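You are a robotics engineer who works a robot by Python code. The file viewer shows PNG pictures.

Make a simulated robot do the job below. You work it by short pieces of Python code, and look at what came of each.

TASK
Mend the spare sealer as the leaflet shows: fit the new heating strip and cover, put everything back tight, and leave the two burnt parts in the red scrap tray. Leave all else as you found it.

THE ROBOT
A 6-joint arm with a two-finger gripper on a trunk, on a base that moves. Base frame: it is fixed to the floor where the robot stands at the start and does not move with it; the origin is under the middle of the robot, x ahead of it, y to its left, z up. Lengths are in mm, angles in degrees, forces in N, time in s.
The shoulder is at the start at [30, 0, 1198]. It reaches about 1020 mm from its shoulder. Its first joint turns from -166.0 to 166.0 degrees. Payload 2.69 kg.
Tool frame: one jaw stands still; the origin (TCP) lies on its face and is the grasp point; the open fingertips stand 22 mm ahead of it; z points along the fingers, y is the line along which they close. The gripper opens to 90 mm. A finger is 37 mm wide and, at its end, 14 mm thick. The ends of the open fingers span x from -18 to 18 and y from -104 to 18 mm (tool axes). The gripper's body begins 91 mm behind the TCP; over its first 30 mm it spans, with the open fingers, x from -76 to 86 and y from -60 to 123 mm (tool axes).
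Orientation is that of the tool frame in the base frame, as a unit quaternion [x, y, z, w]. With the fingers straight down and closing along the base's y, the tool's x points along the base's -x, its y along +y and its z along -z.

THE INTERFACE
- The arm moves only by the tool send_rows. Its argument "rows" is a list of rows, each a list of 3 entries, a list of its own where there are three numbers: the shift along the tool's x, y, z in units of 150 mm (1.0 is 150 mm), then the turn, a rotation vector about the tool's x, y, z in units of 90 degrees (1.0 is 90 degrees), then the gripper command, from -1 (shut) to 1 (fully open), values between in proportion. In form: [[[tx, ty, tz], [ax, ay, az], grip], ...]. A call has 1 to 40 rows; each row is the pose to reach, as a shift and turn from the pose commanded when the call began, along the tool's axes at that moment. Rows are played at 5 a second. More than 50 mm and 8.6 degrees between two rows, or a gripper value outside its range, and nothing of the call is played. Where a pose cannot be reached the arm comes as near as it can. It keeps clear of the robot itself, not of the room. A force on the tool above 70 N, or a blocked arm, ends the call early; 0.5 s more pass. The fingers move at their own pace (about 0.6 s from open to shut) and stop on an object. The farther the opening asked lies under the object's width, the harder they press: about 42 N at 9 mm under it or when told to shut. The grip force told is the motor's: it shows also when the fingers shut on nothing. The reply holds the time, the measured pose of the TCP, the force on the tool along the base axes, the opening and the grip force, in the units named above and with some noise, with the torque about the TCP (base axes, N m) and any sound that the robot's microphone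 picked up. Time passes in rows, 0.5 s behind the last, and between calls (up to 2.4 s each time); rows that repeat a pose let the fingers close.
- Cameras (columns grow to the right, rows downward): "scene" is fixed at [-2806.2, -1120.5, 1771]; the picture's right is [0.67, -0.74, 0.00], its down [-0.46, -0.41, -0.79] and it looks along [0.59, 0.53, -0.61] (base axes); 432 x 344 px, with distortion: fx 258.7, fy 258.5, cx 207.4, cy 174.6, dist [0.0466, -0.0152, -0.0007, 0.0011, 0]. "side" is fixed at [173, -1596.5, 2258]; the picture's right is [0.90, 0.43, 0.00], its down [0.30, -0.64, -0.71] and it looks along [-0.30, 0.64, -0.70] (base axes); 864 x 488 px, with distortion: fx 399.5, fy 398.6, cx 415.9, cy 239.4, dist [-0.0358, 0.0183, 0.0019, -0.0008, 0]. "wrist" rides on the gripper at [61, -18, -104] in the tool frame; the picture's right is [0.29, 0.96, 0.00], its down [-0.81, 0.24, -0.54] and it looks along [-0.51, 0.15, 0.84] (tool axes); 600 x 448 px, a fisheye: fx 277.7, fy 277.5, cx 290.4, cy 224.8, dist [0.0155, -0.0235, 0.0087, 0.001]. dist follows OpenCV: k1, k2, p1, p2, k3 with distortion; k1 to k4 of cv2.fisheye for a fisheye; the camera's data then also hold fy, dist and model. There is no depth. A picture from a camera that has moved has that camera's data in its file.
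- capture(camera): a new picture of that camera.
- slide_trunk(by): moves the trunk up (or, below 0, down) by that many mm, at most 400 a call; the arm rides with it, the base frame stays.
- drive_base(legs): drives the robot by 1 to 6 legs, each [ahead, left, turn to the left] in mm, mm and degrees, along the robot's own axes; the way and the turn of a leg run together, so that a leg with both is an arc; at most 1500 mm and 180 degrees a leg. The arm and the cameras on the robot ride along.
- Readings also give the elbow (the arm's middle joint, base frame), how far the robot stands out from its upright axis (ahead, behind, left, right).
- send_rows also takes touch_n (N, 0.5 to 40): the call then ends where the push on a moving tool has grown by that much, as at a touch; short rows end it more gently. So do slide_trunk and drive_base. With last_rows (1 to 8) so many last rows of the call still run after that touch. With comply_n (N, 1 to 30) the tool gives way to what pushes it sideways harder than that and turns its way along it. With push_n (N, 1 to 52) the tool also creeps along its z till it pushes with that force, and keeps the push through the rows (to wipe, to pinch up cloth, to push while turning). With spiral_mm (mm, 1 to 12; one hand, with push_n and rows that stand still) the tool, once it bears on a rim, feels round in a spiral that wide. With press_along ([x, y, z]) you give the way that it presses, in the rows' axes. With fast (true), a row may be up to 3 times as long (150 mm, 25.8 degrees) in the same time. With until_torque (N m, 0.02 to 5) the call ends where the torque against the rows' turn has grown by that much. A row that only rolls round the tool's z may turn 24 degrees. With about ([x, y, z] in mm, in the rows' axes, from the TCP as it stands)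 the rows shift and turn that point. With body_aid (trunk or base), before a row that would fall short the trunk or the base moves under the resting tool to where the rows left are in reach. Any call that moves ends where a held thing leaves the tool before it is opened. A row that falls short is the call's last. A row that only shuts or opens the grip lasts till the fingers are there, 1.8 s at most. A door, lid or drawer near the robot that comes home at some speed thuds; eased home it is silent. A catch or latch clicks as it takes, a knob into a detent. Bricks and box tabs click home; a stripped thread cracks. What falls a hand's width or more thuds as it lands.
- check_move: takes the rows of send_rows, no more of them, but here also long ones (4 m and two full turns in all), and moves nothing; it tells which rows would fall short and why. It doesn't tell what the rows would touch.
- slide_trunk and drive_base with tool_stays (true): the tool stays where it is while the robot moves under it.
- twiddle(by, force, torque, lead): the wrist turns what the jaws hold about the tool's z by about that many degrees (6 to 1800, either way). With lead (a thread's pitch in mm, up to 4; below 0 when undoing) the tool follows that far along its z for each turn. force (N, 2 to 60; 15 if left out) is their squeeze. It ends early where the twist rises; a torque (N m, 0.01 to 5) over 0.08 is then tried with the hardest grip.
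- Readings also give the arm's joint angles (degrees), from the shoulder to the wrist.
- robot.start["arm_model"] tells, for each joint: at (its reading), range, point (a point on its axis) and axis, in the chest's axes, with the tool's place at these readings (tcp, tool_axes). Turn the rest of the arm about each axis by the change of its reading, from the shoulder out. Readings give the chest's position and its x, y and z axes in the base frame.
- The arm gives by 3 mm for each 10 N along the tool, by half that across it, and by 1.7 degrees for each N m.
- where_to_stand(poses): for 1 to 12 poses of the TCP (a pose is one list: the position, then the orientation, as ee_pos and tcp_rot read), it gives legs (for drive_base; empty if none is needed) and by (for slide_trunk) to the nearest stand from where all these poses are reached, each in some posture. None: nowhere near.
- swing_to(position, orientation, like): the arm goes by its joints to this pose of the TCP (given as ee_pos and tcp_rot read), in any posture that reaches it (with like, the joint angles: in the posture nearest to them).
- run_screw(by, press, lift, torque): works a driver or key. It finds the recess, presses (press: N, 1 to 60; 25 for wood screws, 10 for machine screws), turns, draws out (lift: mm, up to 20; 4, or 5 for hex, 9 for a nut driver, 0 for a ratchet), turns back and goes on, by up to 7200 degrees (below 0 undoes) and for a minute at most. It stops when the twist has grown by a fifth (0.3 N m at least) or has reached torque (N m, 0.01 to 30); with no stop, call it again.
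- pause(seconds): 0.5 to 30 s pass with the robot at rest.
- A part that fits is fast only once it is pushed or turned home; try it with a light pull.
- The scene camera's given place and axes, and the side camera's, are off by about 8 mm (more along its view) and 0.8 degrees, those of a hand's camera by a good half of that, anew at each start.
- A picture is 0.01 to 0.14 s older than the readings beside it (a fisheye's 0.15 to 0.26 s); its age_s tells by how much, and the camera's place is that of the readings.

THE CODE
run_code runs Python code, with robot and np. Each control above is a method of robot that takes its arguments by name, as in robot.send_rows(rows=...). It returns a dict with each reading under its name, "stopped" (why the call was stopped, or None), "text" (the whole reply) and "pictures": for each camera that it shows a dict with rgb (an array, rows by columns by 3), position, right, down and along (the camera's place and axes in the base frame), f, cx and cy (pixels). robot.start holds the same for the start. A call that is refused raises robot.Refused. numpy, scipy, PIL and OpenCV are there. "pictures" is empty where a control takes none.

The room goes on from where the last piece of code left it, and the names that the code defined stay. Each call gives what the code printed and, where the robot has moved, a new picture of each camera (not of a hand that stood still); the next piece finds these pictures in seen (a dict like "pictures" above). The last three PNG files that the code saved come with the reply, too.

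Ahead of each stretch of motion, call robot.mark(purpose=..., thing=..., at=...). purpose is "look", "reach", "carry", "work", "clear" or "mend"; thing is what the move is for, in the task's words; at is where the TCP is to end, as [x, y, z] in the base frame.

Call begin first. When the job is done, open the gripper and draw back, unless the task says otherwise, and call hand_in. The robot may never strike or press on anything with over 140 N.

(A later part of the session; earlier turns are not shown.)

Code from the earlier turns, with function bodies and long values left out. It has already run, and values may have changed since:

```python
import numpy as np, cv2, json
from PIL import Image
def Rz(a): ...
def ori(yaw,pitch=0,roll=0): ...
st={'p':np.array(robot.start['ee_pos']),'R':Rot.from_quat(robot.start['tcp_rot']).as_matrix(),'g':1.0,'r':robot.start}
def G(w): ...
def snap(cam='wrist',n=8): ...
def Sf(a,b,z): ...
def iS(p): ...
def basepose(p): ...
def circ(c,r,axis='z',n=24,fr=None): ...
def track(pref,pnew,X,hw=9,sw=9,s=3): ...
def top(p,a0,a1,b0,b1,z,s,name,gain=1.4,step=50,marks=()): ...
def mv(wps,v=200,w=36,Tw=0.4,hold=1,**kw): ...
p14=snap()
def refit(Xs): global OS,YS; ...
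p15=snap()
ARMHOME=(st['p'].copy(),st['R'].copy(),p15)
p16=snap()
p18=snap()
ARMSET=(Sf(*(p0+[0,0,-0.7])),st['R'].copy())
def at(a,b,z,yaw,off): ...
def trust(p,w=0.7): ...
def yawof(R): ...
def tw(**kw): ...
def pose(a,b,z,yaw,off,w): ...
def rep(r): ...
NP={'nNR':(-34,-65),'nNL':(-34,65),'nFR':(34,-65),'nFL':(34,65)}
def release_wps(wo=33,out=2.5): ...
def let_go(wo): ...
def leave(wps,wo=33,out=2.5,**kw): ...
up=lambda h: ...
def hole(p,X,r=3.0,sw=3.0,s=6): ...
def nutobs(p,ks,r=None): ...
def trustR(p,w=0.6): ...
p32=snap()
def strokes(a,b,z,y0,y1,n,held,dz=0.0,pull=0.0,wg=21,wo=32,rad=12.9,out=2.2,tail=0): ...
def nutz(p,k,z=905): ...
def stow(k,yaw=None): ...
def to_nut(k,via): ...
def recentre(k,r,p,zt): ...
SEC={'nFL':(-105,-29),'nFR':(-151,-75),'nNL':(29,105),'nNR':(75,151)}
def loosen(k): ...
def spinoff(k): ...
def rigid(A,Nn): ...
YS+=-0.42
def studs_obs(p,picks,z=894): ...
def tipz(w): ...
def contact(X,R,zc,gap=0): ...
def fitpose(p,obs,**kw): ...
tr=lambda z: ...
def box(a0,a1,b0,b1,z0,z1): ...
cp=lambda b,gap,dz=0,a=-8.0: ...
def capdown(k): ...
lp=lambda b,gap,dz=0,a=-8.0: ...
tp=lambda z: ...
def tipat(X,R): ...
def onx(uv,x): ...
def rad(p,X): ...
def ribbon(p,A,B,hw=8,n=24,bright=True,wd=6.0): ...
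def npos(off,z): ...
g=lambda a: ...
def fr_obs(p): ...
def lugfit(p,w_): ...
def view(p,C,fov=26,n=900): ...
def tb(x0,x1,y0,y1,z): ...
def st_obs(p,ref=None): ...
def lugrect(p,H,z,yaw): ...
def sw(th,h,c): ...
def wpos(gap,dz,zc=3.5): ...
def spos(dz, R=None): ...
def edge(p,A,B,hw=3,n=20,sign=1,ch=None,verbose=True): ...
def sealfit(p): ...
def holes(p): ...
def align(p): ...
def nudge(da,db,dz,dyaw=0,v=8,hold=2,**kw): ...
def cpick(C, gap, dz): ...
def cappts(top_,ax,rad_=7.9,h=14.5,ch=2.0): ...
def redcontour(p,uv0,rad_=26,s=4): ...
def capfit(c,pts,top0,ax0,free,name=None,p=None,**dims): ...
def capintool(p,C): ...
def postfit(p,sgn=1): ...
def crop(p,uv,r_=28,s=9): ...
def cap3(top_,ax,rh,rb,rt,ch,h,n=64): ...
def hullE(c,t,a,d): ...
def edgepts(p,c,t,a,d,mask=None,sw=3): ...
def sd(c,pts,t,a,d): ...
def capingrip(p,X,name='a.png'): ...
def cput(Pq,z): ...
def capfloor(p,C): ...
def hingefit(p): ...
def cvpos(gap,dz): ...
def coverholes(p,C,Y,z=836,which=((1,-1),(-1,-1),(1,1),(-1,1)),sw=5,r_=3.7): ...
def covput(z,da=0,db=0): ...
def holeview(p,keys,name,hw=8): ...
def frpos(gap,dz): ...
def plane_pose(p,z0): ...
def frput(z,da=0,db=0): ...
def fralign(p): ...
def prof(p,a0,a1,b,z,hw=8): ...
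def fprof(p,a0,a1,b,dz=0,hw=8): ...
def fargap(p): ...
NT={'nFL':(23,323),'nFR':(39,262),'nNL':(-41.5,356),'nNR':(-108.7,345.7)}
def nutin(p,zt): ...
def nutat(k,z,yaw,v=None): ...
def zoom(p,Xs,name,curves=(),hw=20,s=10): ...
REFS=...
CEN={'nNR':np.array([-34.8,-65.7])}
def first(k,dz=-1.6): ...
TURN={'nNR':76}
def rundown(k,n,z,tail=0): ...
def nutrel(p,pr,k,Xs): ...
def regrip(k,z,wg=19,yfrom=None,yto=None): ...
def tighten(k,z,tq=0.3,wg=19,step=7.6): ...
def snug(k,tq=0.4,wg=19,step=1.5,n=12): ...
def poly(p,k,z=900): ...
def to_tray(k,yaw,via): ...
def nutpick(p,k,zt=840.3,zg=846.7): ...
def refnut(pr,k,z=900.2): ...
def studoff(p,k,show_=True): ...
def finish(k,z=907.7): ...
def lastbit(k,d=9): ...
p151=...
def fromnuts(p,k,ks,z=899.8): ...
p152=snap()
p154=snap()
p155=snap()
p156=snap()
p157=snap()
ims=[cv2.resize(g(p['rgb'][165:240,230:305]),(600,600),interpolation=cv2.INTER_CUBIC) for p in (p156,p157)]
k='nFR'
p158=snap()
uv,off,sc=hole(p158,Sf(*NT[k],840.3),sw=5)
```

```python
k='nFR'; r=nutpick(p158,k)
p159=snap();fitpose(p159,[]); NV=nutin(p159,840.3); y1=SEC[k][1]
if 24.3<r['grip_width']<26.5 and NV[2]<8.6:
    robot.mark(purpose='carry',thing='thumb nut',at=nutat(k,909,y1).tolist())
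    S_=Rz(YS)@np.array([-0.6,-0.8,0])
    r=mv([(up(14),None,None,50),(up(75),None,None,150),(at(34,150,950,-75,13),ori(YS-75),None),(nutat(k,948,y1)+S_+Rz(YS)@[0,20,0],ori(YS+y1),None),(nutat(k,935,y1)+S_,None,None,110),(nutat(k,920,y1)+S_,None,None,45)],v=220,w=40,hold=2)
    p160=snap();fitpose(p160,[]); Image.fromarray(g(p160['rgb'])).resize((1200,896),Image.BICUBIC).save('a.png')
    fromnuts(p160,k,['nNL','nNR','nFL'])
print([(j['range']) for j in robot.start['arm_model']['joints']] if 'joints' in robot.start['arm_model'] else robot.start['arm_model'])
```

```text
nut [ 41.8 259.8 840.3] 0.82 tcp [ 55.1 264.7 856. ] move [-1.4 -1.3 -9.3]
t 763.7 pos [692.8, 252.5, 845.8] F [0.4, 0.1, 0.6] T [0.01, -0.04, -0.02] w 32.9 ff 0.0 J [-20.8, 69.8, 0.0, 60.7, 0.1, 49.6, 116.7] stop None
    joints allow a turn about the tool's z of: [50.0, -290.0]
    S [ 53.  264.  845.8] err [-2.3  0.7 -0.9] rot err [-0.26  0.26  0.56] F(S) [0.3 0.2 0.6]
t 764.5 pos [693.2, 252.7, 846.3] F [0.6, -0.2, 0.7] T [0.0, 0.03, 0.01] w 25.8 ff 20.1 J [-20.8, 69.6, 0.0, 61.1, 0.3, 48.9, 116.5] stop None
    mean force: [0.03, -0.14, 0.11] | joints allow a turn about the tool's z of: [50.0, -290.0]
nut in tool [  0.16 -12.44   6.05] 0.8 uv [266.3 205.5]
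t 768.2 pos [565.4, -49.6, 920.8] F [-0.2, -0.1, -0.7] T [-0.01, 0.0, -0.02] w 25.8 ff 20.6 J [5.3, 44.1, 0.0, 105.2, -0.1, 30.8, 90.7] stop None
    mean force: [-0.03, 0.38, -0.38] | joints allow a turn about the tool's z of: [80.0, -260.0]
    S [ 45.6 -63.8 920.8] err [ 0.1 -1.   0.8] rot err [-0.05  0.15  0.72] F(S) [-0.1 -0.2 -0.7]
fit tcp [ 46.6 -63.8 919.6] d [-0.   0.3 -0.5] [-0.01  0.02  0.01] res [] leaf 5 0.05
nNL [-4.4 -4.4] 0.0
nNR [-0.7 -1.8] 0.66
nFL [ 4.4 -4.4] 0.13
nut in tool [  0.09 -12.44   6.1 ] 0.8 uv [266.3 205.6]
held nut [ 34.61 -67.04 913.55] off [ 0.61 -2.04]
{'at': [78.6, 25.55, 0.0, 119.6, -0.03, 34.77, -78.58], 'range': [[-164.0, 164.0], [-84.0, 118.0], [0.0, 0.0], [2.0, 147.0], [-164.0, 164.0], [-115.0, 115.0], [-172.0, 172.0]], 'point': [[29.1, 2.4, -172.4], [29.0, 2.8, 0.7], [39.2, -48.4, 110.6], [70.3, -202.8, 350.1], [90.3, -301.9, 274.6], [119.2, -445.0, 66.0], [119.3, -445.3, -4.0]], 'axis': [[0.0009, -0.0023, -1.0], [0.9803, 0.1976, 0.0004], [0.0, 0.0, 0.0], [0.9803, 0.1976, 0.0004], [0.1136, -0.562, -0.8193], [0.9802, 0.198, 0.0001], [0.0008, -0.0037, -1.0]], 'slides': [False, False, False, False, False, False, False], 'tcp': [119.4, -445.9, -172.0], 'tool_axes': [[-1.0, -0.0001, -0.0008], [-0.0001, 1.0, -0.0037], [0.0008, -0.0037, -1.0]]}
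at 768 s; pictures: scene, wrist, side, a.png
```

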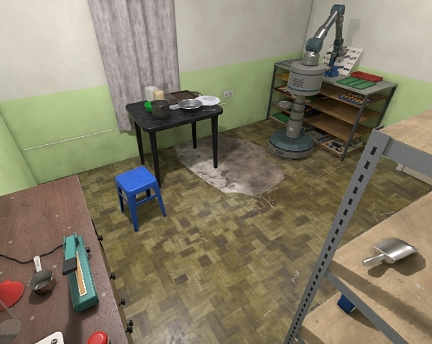

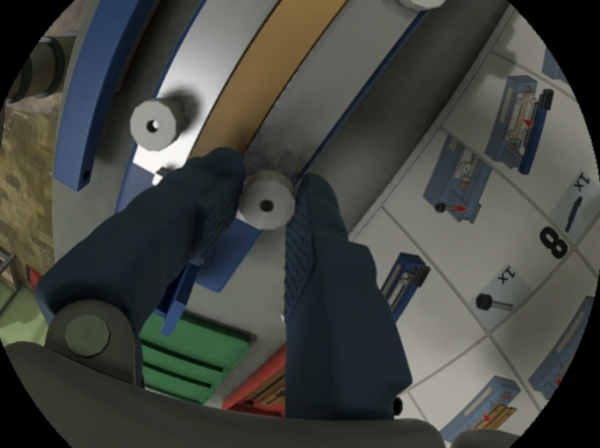

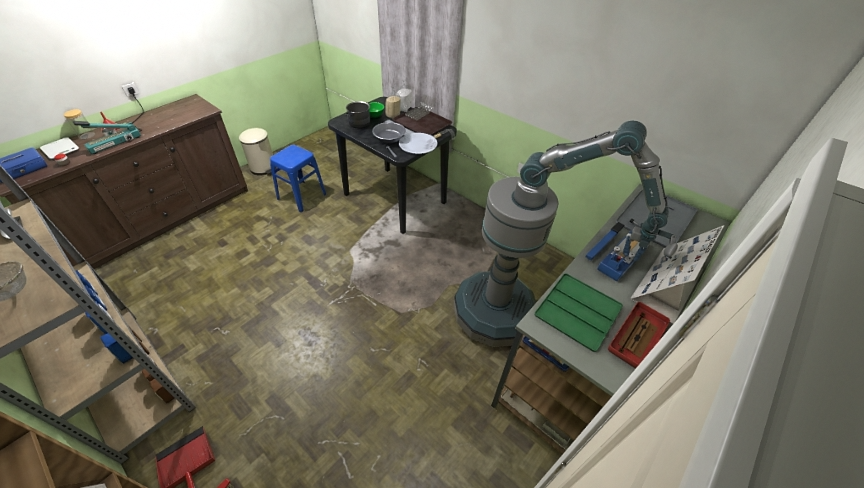

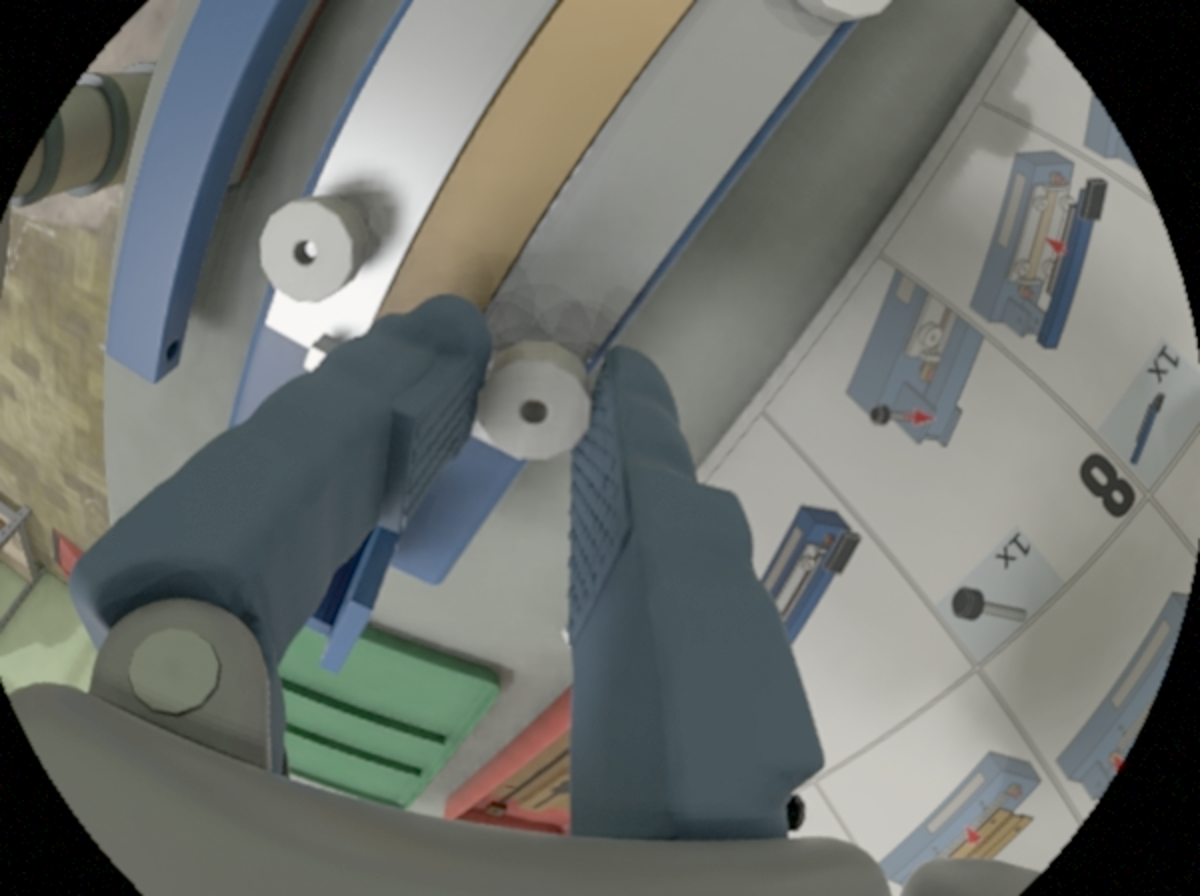

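```python
NV=np.array([0.1,-12.44,6.3])
REFS['nFR']=(p32,[(-44.5,-98.8,883.5),(50,-177,875.5),(20,-173.5,930.5),(20,-133.5,930.5),(44.5,-98.8,883.5)],refnut(p32,'nFR',900.0))
d=studoff(p160,'nFR')
print('NR nut',track(p32,p160,Sf(-34,-65,899.8),hw=15,sw=4)[1:], 'ref NR',hole(p32,Sf(-34,-65,899.8),sw=4)[1:])
CU2=[circ((-34,-65,899.8),13),circ((-34,-65,899.8),3),circ((34,65,884),13)]
a=zoom(p160,[(-34,-65,899.8),(50,-177,875.5)],None,CU2+[[Sf(50,-140,875.5),Sf(50,-177,875.5),Sf(20,-177,875.5),Sf(50,-177,875.5)]],hw=30); b=zoom(p32,[(-34,-65,899.8),(50,-177,875.5)],None,CU2+[[Sf(50,-140,875.5),Sf(50,-177,875.5),Sf(20,-177,875.5),Sf(50,-177,875.5)]],hw=30)
Image.fromarray(np.vstack([a,b])).save('a.png')
for p in (p160,p32): edge(p,(50,-30,875.5),(50,30,875.5),sign=-1,ch=(1,0,-1),hw=2.5); edge(p,(-50,-40,875.5),(-50,20,875.5),sign=1,ch=(1,0,-1),hw=2.5)
```

```text
ref [ 35.2 -65.1] 0.78
   (-44.5, -98.8, 883.5) [-0.79 -1.88] 1.0
   (50, -177, 875.5) [-1.33 -1.06] 1.0
   (20, -173.5, 930.5) [-4. -4.] 0.71
   (20, -133.5, 930.5) [-1.  4.] 0.64
   (44.5, -98.8, 883.5) [ 2.96 -1.08] 0.87
nut in tool [ -0.04 -12.37   6.35] 0.8 uv [266.4 205.6]
stud [ 34.41 -66.18] nut [ 34.71 -67.14 913.3 ] need [-0.3   0.96]
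NR nut (array([-1.27, -0.74]), 0.9587895274162292) ref NR (array([ 1. , -1.2]), 0.6315420866012573)
edge [ 50.63 -30.   875.5 ] [ 50.72  30.   875.5 ] dir 89.91 res 0.08 20
edge [-50.38 -40.   875.5 ] [-50.31  20.   875.5 ] dir 89.94 res 0.05 13
edge [ 51.58 -30.   875.5 ] [ 51.3  30.  875.5] dir 90.27 res 0.06 20
edge [-49.25 -40.   875.5 ] [-47.23  20.   875.5 ] dir 88.07 res 0.32 19
at 768 s; pictures: a.png
```

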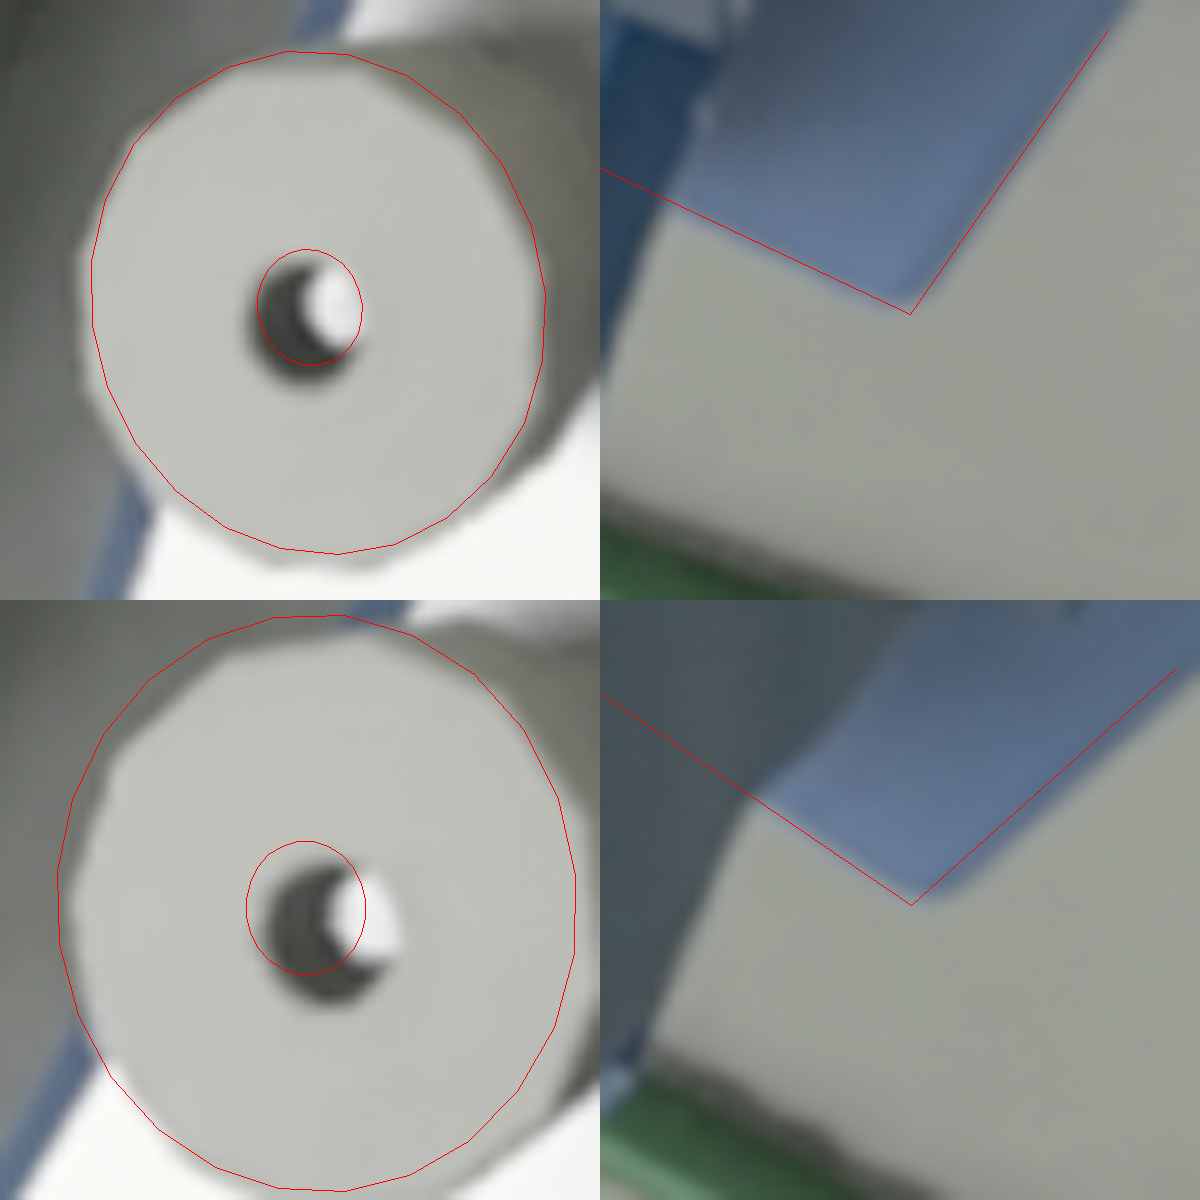

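```python
P=st['p']+Rz(YS)@np.array([-0.4,0.6,-1.8])
r=mv([(P,None,None,6),(P+[0,0,-12],None,None,10)],Tw=0.2,hold=1,touch_n=3.5)
p161=snap(); fitpose(p161,[]); REFS['nFR']=(p160,[(-44.5,-98.8,883.5),(50,-177,875.5),(-34,-65,899.8)],np.array([34.25,-66.1])); d=studoff(p161,'nFR'); print(iS(st['p']))
```

```text
t 770.4 pos [566.2, -49.6, 908.9] F [-0.3, 0.5, 1.1] T [0.01, -0.04, 0.0] w 25.8 ff 20.8 J [5.2, 45.3, 0.0, 105.1, -0.1, 29.6, 90.8] stop stopped in row 8: the force on the tool changed by as much as was asked; the commanded pose now lies on the row's line, as far along as the tool got
    joints allow a turn about the tool's z of: [80.0, -260.0] | stopped in row 8: the force on the tool changed by as much as was asked; the commanded pose now lies on the row's line, as far along as the tool got
    S [ 46.3 -63.5 908.9] err [ 1.2 -1.3  2.7] rot err [-0.1   0.05  0.72] F(S) [-0.5  0.4  1.1]
fit tcp [ 46.3 -63.  908.6] d [-0.3  0.  -0.3] [ 0.01  0.01 -0.  ] res [] leaf 3 0.05
   (-44.5, -98.8, 883.5) [0.31 0.08] 1.0
   (50, -177, 875.5) [0.21 0.22] 1.0
   (-34, -65, 899.8) [0.38 0.15] 0.98
nut in tool [  0.19 -12.41   6.34] 0.82 uv [266.4 205.1]
stud [ 34.56 -65.95] nut [ 34.29 -66.15 902.26] need [0.27 0.2 ]
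[ 45.06 -62.13 908.9 ]
at 770 s; pictures: scene, wrist, side
```

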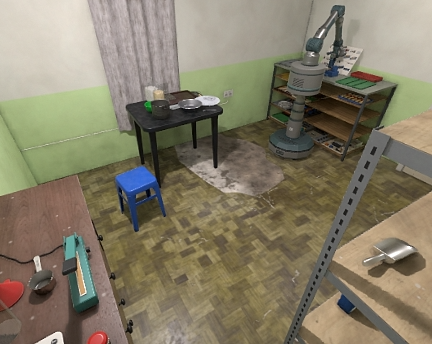

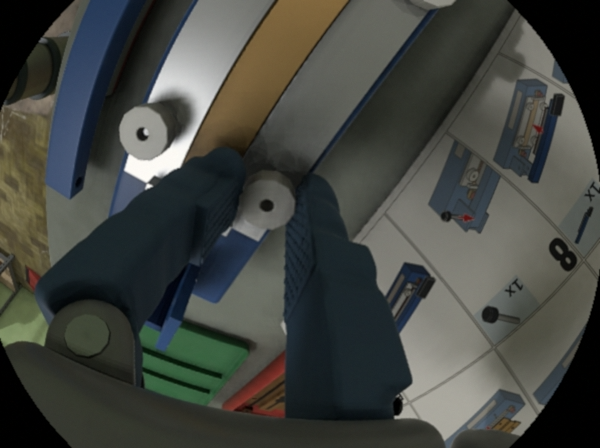

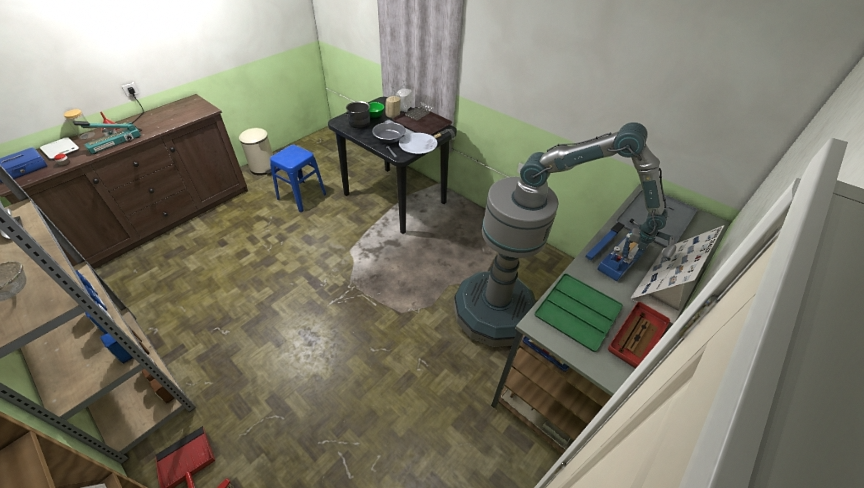

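```python
k='nFR'; NV=np.array([0.15,-12.4,6.3]); CEN[k]=np.array([33.4,-65.7]); TURN[k]=76
r=first(k,dz=-1.1)
p162=snap(); fitpose(p162,[]); print(nutz(p162,k,903))
mf=np.array(r['mean force'])@Rz(YS); CEN[k]=CEN[k]+np.clip(mf[:2]*0.1,-.5,.5); print(CEN[k])
if not r['stopped']: r=rundown(k,3,908.7)
if not r['stopped']: r=rundown(k,3,908.5,tail=2)
p163=snap(); fitpose(p163,[]); print(nutz(p163,k,902),TURN)
for p in (p162,p163): print(nutrel(p,p162,k,[(-34,-65,899.8),(34,65,899.8),(-34,65,899.8),(0,115,903.5)]))
```

```text
t 773.0 pos [554.5, -60.1, 909.3] F [-7.9, 1.9, 5.7] T [0.15, 0.09, 0.1] w 25.8 ff 20.3 J [6.6, 44.8, 0.0, 106.7, 0.4, 28.9, 164.8] stop None
    mean force: [-8.09, 1.87, 4.93] | joints allow a turn about the tool's z of: [0.0, -330.0]
    yaw -150.3 centre [ 32.9 -66.3 909.4] meanF(S) [-8.2 -1.2  4.9]
fit tcp [ 39.5 -76.6 908.5] d [ 0.5  0.8 -0.6] [ 0.06 -0.   -0.02] res [] leaf 4 0.16
(array([ 34.2, -65.3, 904.3]), 0.84)
[ 32.9  -65.82]
t 782.4 pos [552.7, -59.2, 907.2] F [-6.8, 3.9, -0.3] T [-0.01, 0.0, 0.14] w 25.3 ff 18.2 J [6.7, 44.7, 0.0, 107.0, 0.4, 28.6, 164.5] stop None
    joints allow a turn about the tool's z of: [0.0, -330.0]
    yaw -150.1 centre [ 30.8 -66.2 907.3] meanF(S) None
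t 792.8 pos [553.4, -60.2, 907.7] F [-7.7, 4.2, 0.7] T [-0.01, 0.05, 0.09] w 25.5 ff 21.0 J [6.6, 44.8, 0.0, 106.9, 0.1, 28.6, 165.3] stop None
    mean force: [-6.94, 4.46, -0.21] | joints allow a turn about the tool's z of: [0.0, -330.0]
    yaw -150.3 centre [ 31.9 -66.8 907.7] meanF(S) [-8.1  1.6 -0.2]
fit tcp [ 38.9 -76.9 907.4] d [-0.1  0.7 -0.7] [ 0.05  0.01 -0.02] res [] leaf 4 0.13
(array([ 34.1, -65.2, 903.2]), 0.85) {'nNR': 1119, 'nNL': 1130, 'nFL': 1114, 'nFR': 532}
(array([-0.,  0.]), array([ 34.19, -65.26, 904.32]))
(array([-0.18,  0.34]), array([ 34.21, -65.19, 903.3 ]))
at 793 s; pictures: scene, wrist, side
```

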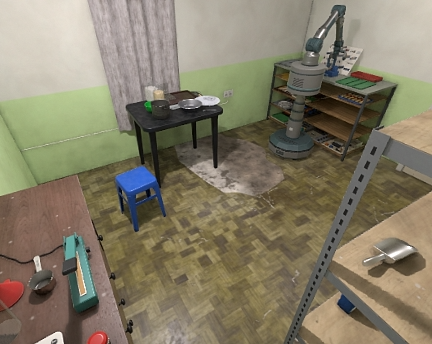

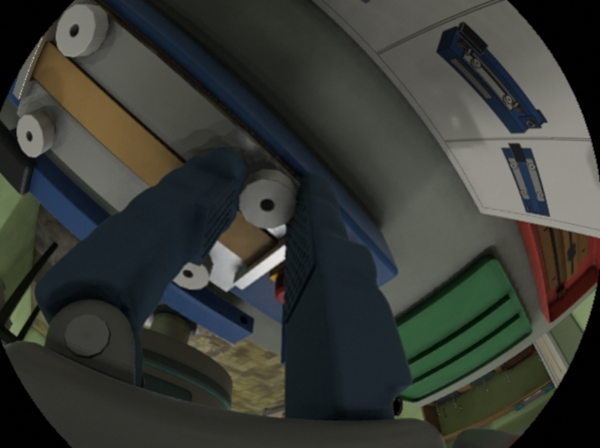

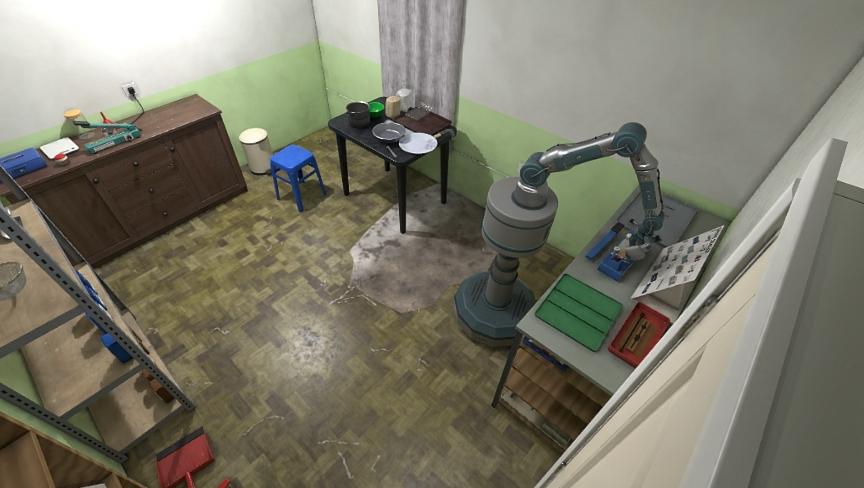

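```python
CEN[k]=CEN[k]+np.array([-0.6,0.1])
r=finish(k,907.9)
p164=snap(); fitpose(p164,[]); print(nutz(p164,k,900),poly(p164,k))
```

```text
t 803.3 pos [552.6, -60.5, 908.0] F [-4.4, 1.4, 1.6] T [-0.03, -0.01, 0.15] w 25.1 ff 18.7 J [6.6, 44.5, 0.0, 107.4, 0.1, 28.0, 165.5] stop None
    joints allow a turn about the tool's z of: [0.0, -330.0]
    yaw -150.6 centre [ 31.3 -67.3 908. ] meanF(S) None
t 812.7 pos [552.3, -60.8, 907.7] F [-4.7, 4.7, 2.9] T [-0.02, 0.02, 0.12] w 26.1 ff 21.2 J [6.7, 44.5, 0.0, 107.3, 0.2, 28.1, 165.2] stop None
    joints allow a turn about the tool's z of: [0.0, -330.0]
    yaw -150.5 centre [ 31.1 -67.8 907.7] meanF(S) None
t 816.8 pos [552.6, -60.5, 907.9] F [-3.9, 3.7, 2.7] T [0.01, 0.05, 0.08] w 25.2 ff 18.4 J [6.6, 44.6, 0.0, 107.2, 0.0, 28.4, 165.6] stop None
    joints allow a turn about the tool's z of: [0.0, -330.0]
    yaw -150.5 centre [ 31.3 -67.4 907.9] meanF(S) None
t 819.9 pos [566.0, -49.6, 907.9] F [0.6, 0.8, 0.5] T [0.03, -0.23, -0.03] w 25.8 ff 41.7 J [5.4, 45.2, 0.0, 105.6, 0.3, 28.7, 90.0] stop None
    joints allow a turn about the tool's z of: [80.0, -260.0]
t 822.8 pos [558.4, -58.3, 907.0] F [-2.3, 2.2, -0.2] T [-0.02, 0.02, -0.17] w 25.8 ff 41.5 J [6.3, 44.9, 0.0, 106.4, -0.4, 28.7, 142.1] stop stopped in row 11: the torque grew by the amount asked; the commanded pose is now the measured one
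    joints allow a turn about the tool's z of: [30.0, -310.0] | stopped in row 11: the torque grew by the amount asked; the commanded pose is now the measured one
    yaw -126.4 centre [ 31.9 -66.8 907. ] meanF(S) None
{'nNR': 1119, 'nNL': 1130, 'nFL': 1114, 'nFR': 1115}
fit tcp [ 42.8 -73.8 907.7] d [0.2 0.  0.1] [ 0.03 -0.02 -0.07] res [] leaf 5 0.12
(array([ 34. , -65. , 903.7]), 0.66) (np.float64(21.7), np.float64(0.049))
at 823 s; pictures: scene, wrist, side
```

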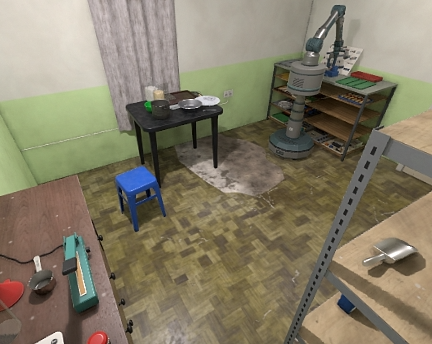

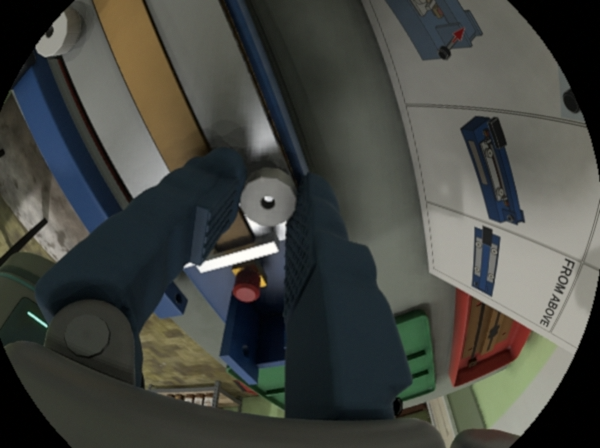

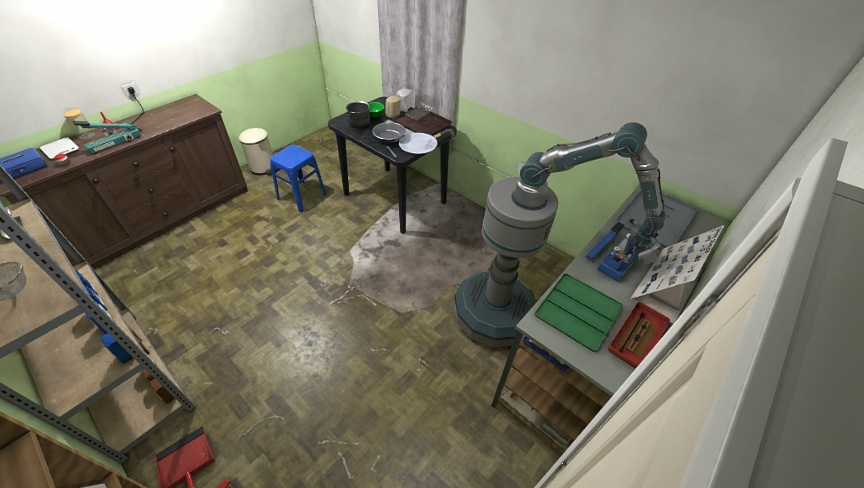

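```python
r=lastbit(k,17)
for i in range(8,20):
    p=globals().get('p%d'%i)
    if p is not None: print(i,iS(p.get('fit',basepose(p))[0]).round(1),'fit' in p,round(yawof(basepose(p)[1]),1))
print(iS(ARMSET[0]),yawof(ARMSET[1]),iS(ARMHOME[0]),yawof(ARMHOME[1]), ARMSET[1].round(3), ARMHOME[1].round(3))
ims=[cv2.resize(g(p['rgb']),(900,672),interpolation=cv2.INTER_CUBIC) for p in (p14,p15,p16,p18)]
Image.fromarray(np.vstack([np.hstack(ims[:2]),np.hstack(ims[2:])])).save('a.png')
```

```text
t 824.0 pos [554.5, -60.2, 908.1] F [-2.6, 4.0, 0.4] T [-0.03, -0.06, 0.24] w 25.4 ff 41.8 J [6.3, 44.6, 0.0, 107.2, -0.9, 28.1, 158.9] stop None
    joints allow a turn about the tool's z of: [10.0, -330.0]
    yaw -142.9 centre [ 31.5 -67.3 908. ] meanF(S) None
8 [ -40.7 -144.7  925.7] False 0.3
9 [ -69.3 -145.3  926.5] True 0.3
10 [-102.8 -145.6  927.2] True 0.3
11 [-103.7  269.2  865.3] False 0.4
12 [-102.6  269.1  847.5] False 0.4
13 [-102.7  271.9  885.2] False 0.3
14 [ 23.7  -1.1 975.6] True -89.4
15 [ 15.8  -3.8 920.4] True -89.5
16 [ 14.7  -4.2 954.9] False -89.8
17 [-96.4  -4.1 867.1] True -89.8
18 [-95.3  -3.1 855.2] True -89.8
19 [-16.7  55.4 960.4] True -89.8
[-96.16  -4.61 853.9 ] -89.63887885894714 [ 16.14  -3.99 921.  ] -89.63887885894714 [[ 0.36  0.93  0.  ]
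 [ 0.93 -0.36  0.  ]
 [ 0.    0.   -1.  ]] [[ 0.36  0.93  0.  ]
 [ 0.93 -0.36  0.  ]
 [ 0.    0.   -1.  ]]
at 824 s; pictures: scene, wrist, side, a.png
```

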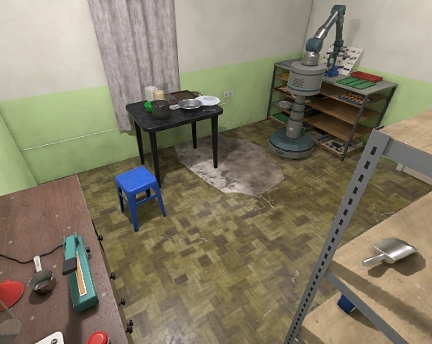

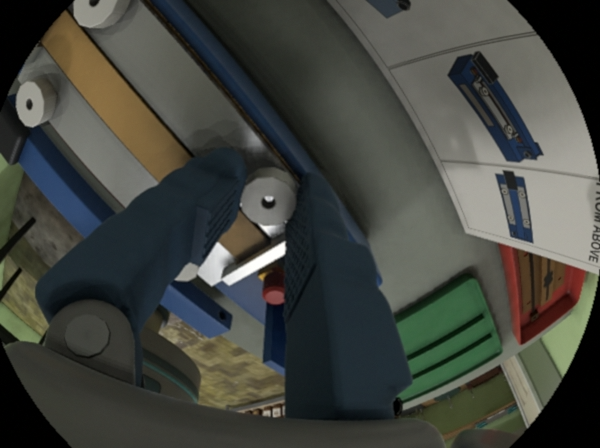

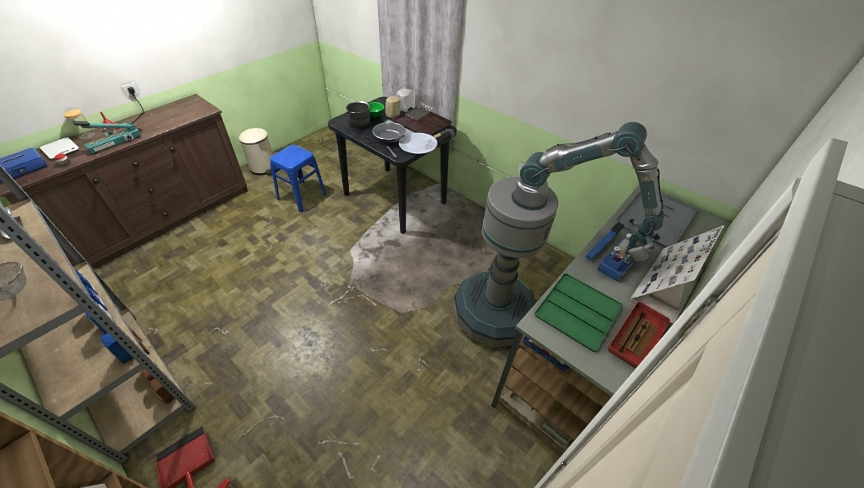

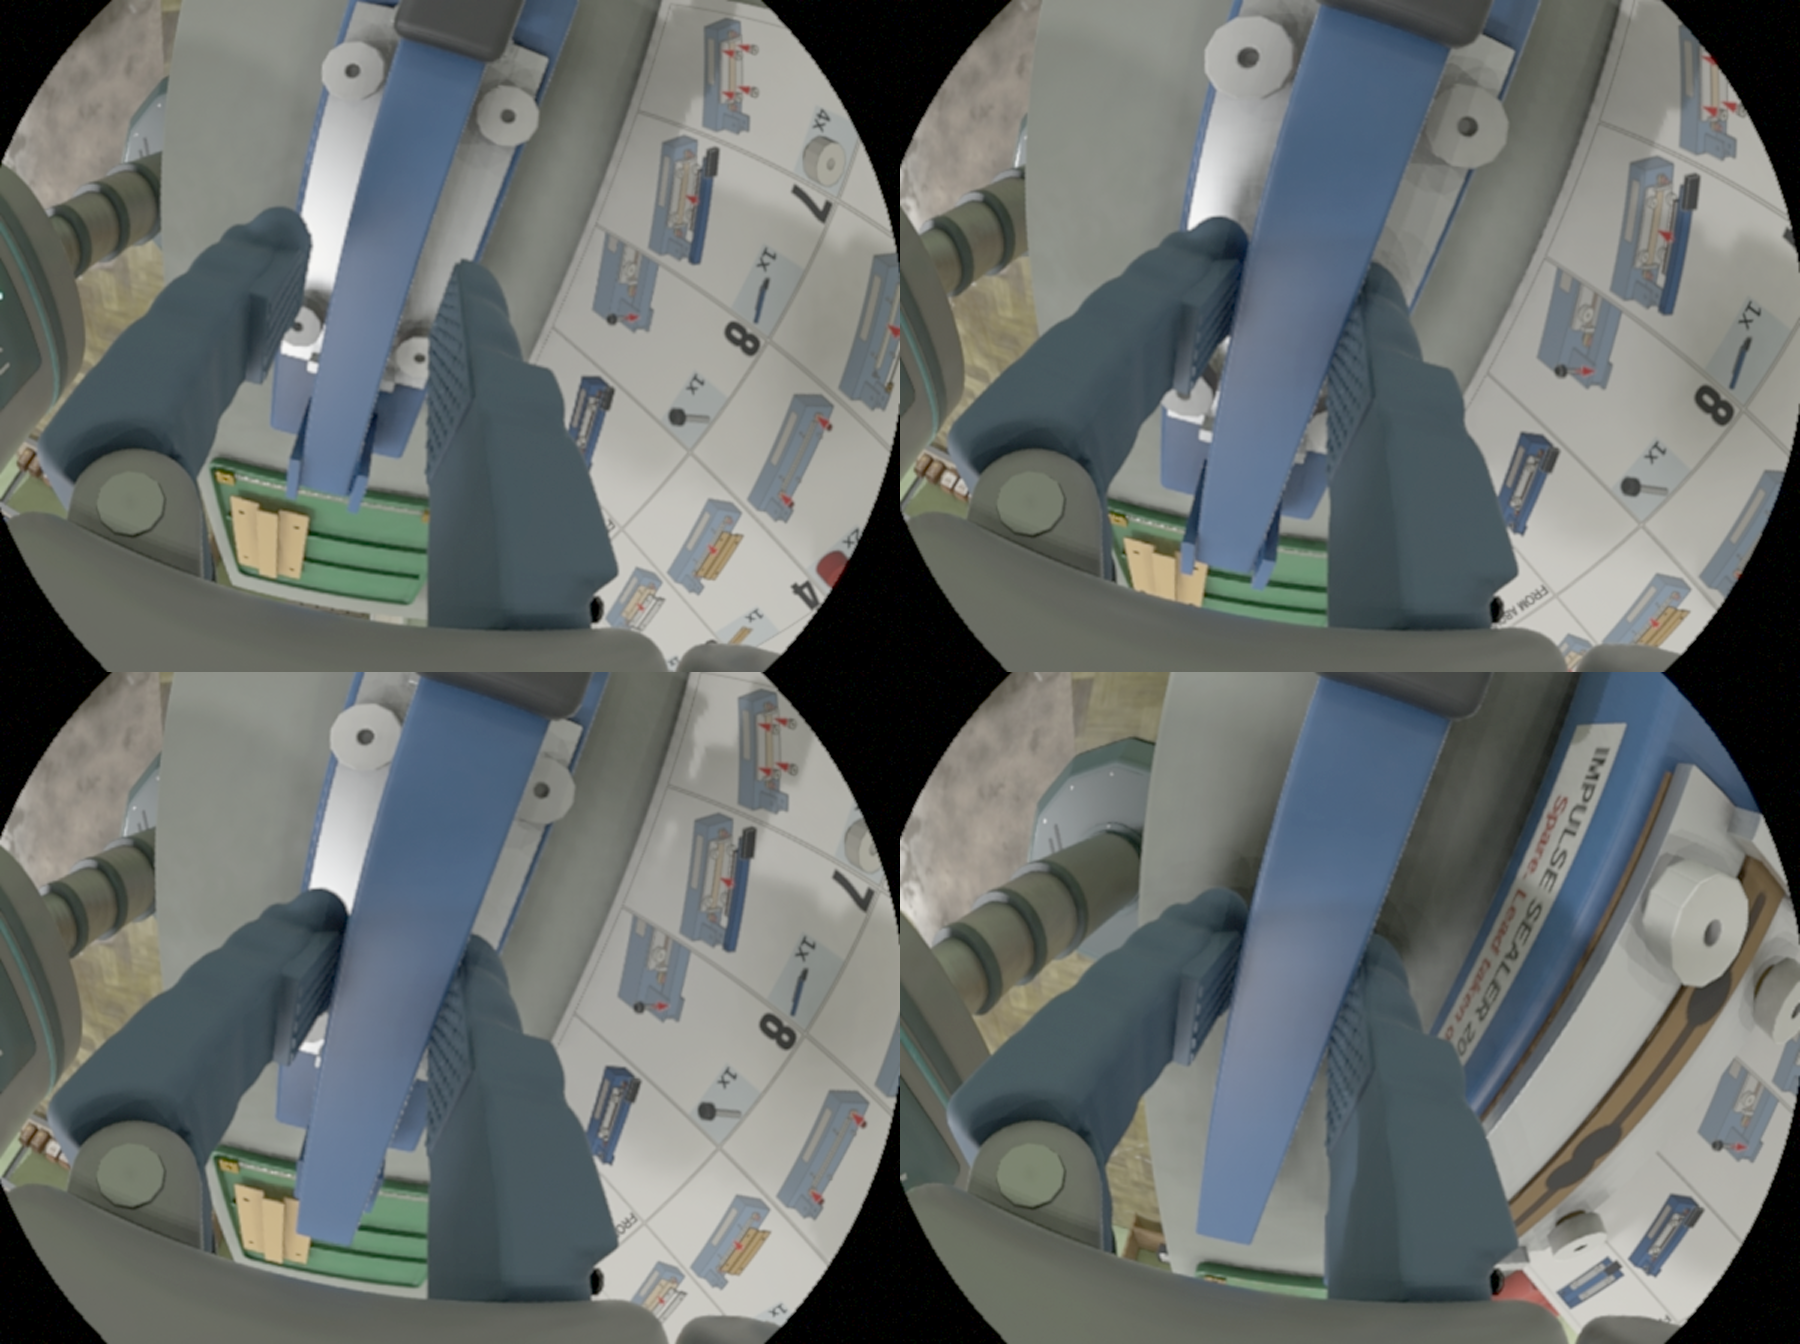

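```python
p165=snap(); fitpose(p165,[]); print(poly(p164,k),poly(p165,k))
ims=[cv2.resize(g(p['rgb'][165:240,230:305]),(600,600),interpolation=cv2.INTER_CUBIC) for p in (p164,p165)]; Image.fromarray(np.hstack(ims)).save('a.png')
```

```text
fit tcp [ 39.9 -76.  907.6] d [-0.   1.2 -0.5] [0.04 0.01 0.  ] res [] leaf 4 0.11
(np.float64(21.7), np.float64(0.049)) (np.float64(8.2), np.float64(0.019))
at 824 s; pictures: a.png
```

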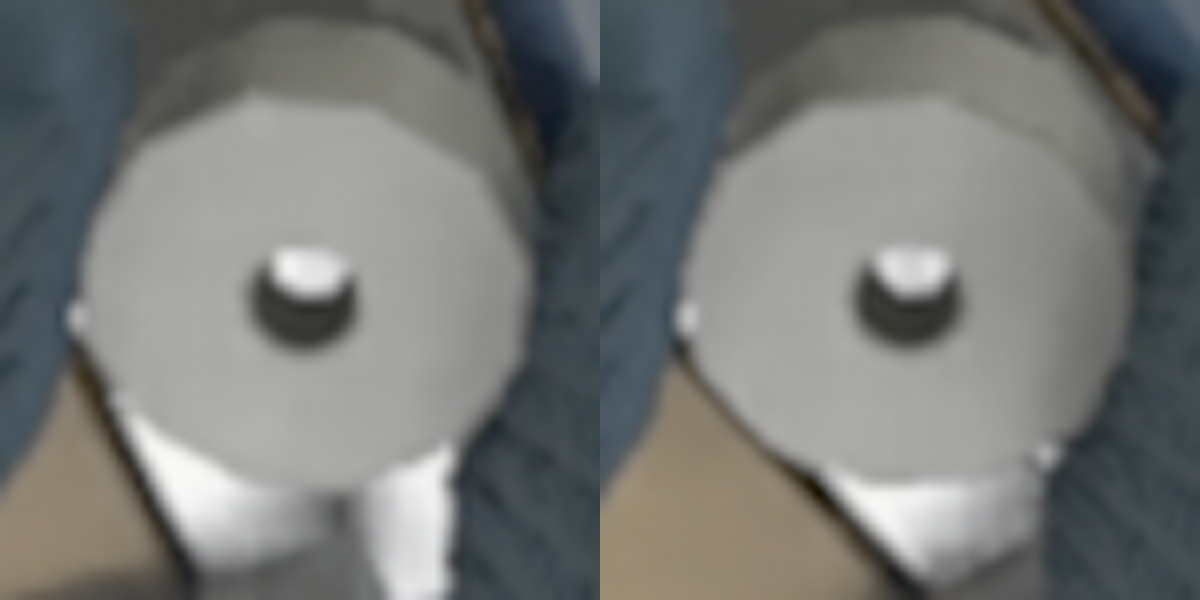

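```python
regrip(k,907.9,wg=15,yto=-128)
r=lastbit(k,11)
p166=snap(); fitpose(p166,[]); print(poly(p166,k))
Image.fromarray(cv2.resize(g(p166['rgb'][165:240,230:305]),(600,600),interpolation=cv2.INTER_CUBIC)).save('a.png')
for p,n in ((p160,160),(p161,161),(p154,154),(p156,156),(p18,18)):
    try:
        print(n); edge(p,(-97,-150,861),(-97,-20,861),sign=1,ch=(-1,0,1),hw=5); edge(p,(-127,-150,861),(-127,-20,861),sign=-1,ch=(-1,0,1),hw=5)
    except Exception as e: print(e)
top(p160,-160,-40,-200,200,861,3,'b.png',step=20);
```

```text
t 826.5 pos [559.6, -58.2, 909.5] F [0.1, 1.7, 0.3] T [-0.14, -0.03, 0.03] w 25.4 ff 41.9 J [6.2, 44.7, 0.0, 106.7, -0.4, 28.2, 143.1] stop None
    joints allow a turn about the tool's z of: [30.0, -310.0]
t 828.1 pos [556.2, -59.3, 908.7] F [0.9, 1.8, 1.5] T [0.06, -0.06, 0.34] w 25.4 ff 41.5 J [6.3, 44.5, 0.0, 107.2, -0.2, 27.7, 153.5] stop None
    joints allow a turn about the tool's z of: [20.0, -320.0]
    yaw -138.0 centre [ 31.9 -66.6 908.6] meanF(S) None
fit tcp [ 42.  -74.5 908.5] d [ 0.   1.2 -0.1] [ 0.01 -0.    0.01] res [] leaf 4 0.09
(np.float64(4.5), np.float64(0.039))
160
edge [ -93.97 -150.    861.  ] [-95.13 -20.   861.  ] dir 90.51 res 0.19 19
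edge [-125.69 -150.    861.  ] [-125.95  -20.    861.  ] dir 90.11 res 0.19 18
161
edge [ -93.62 -150.    861.  ] [-94.7 -20.  861. ] dir 90.47 res 0.27 18
edge [-125.83 -150.    861.  ] [-125.46  -20.    861.  ] dir 89.84 res 0.15 17
154
edge [ -94.93 -150.    861.  ] [-94.57 -20.   861.  ] dir 89.84 res 0.76 12
edge [-123.86 -150.    861.  ] [-124.89  -20.    861.  ] dir 90.46 res 0.58 7
156
edge [ -97.1 -150.   861. ] [-97.24 -20.   861.  ] dir 90.06 res 0.76 5
edge [-125.41 -150.    861.  ] [-127.33  -20.    861.  ] dir 90.85 res 0.33 8
18
edge [ -95.43 -150.    861.  ] [-94.91 -20.   861.  ] dir 89.77 res 0.09 20
edge [-126.35 -150.    861.  ] [-126.22  -20.    861.  ] dir 89.94 res 0.07 18
at 828 s; pictures: scene, wrist, side, a.png, b.png
```

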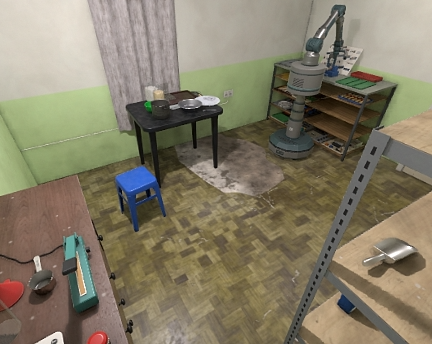

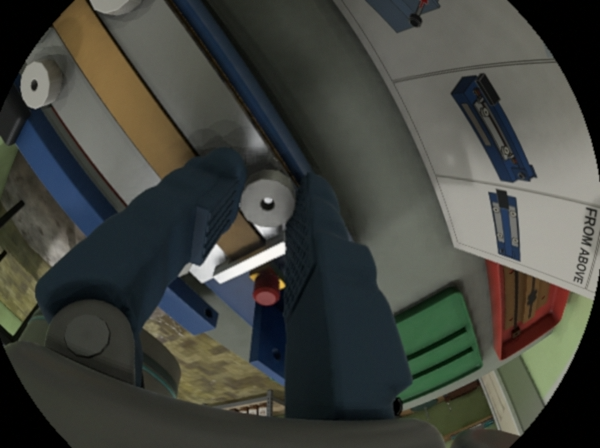

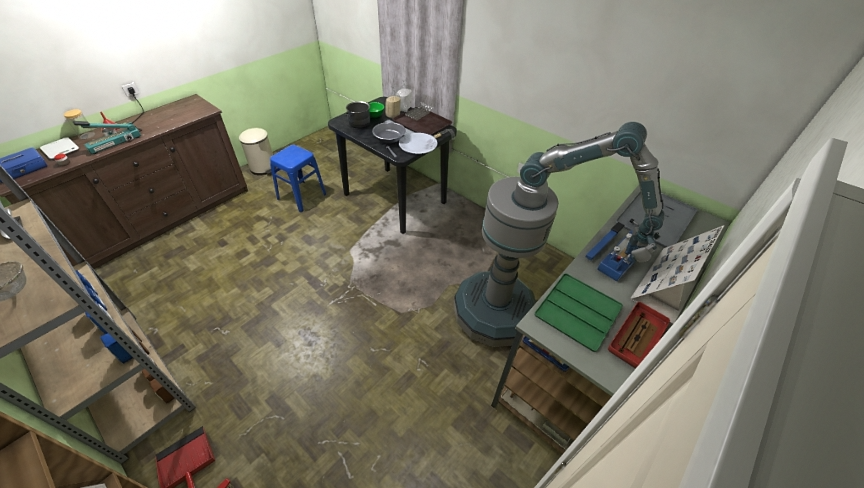

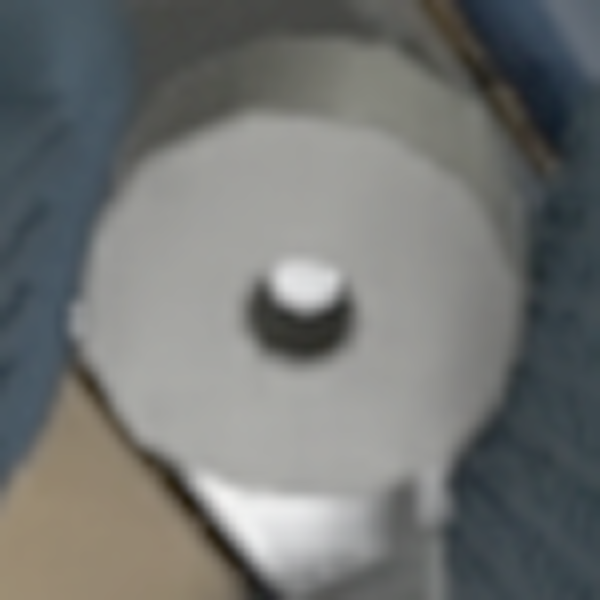

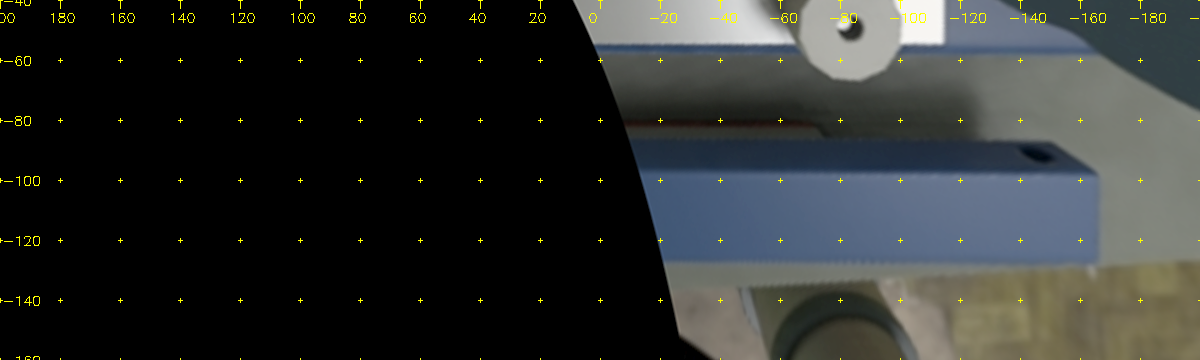

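```python
robot.mark(purpose='reach',thing='sealer arm',at=Sf(-95.5,-3.5,854).tolist())
RA=ori(YS-89.9)
r=leave([(up(14),None,None,60),(up(38),None,G(40),130),(Sf(-30,-30,950),ori(YS-108),G(43)),(Sf(-91.5,-3.5,930),RA,None),(Sf(-91.5,-3.5,890),None,None,120),(Sf(-91.5,-3.5,864),None,None,60)],wo=32,out=2.2,v=200,w=40,hold=2)
p167=snap();fitpose(p167,[])
def armedges(p,a0,z):
    e1=edge(p,(a0+15,-150,z),(a0+15,-60,z),sign=1,ch=(-1,0,1),hw=4); e2=edge(p,(a0+15,20,z),(a0+15,85,z),sign=1,ch=(-1,0,1),hw=4)
    e3=edge(p,(a0-15,-150,z),(a0-15,-60,z),sign=-1,ch=(-1,0,1),hw=4); e4=edge(p,(a0-15,20,z),(a0-15,85,z),sign=-1,ch=(-1,0,1),hw=4)
    e5=edge(p,(a0-9,-168,z),(a0+9,-168,z),n=8,sign=1,ch=(-1,0,1),hw=7)
armedges(p167,-111,861); print('p18'); armedges(p18,-111,861)
Image.fromarray(g(p167['rgb'])).resize((1200,896),Image.BICUBIC).save('a.png')
```

```text
t 832.5 pos [459.5, 53.9, 864.9] F [0.1, 0.0, 0.2] T [-0.03, -0.02, 0.0] w 42.4 ff 0.1 J [-7.2, 44.0, 0.0, 123.8, -0.4, 11.8, 118.6] stop None
    mean force: [-0.41, -0.08, 0.08] | joints allow a turn about the tool's z of: [50.0, -290.0]
    S [-91.   -6.4 864.9] err [ 0.5 -2.9  0.9] rot err [-0.03 -0.25  0.53]
fit tcp [-91.2  -5.8 864.9] d [-0.2  0.6 -0.3] [0.03 0.01 0.01] res [] leaf 5 0.1
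edge [ -96.31 -150.    861.  ] [-96.29 -60.   861.  ] dir 89.99 res 0.06 17
edge [-96.25  20.   861.  ] [-96.23  85.   861.  ] dir 89.98 res 0.06 18
edge [-127.12 -150.    861.  ] [-127.41  -60.    861.  ] dir 90.19 res 0.11 19
edge [-127.57   20.    861.  ] [-127.33   85.    861.  ] dir 89.79 res 0.03 18
edge [-120.  -166.1  861. ] [-102.   -165.64  861.  ] dir 1.45 res 0.46 8
p18
edge [ -95.32 -150.    861.  ] [-95.05 -60.   861.  ] dir 89.83 res 0.08 18
edge [-94.86  20.   861.  ] [-94.74  85.   861.  ] dir 89.89 res 0.04 18
edge [-126.32 -150.    861.  ] [-126.25  -60.    861.  ] dir 89.95 res 0.07 17
edge [-126.38   20.    861.  ] [-126.08   85.    861.  ] dir 89.73 res 0.04 19
edge [-120.   -166.17  861.  ] [-102. -166.  861.] dir 0.54 res 0.49 8
at 833 s; pictures: scene, wrist, side, a.png
```

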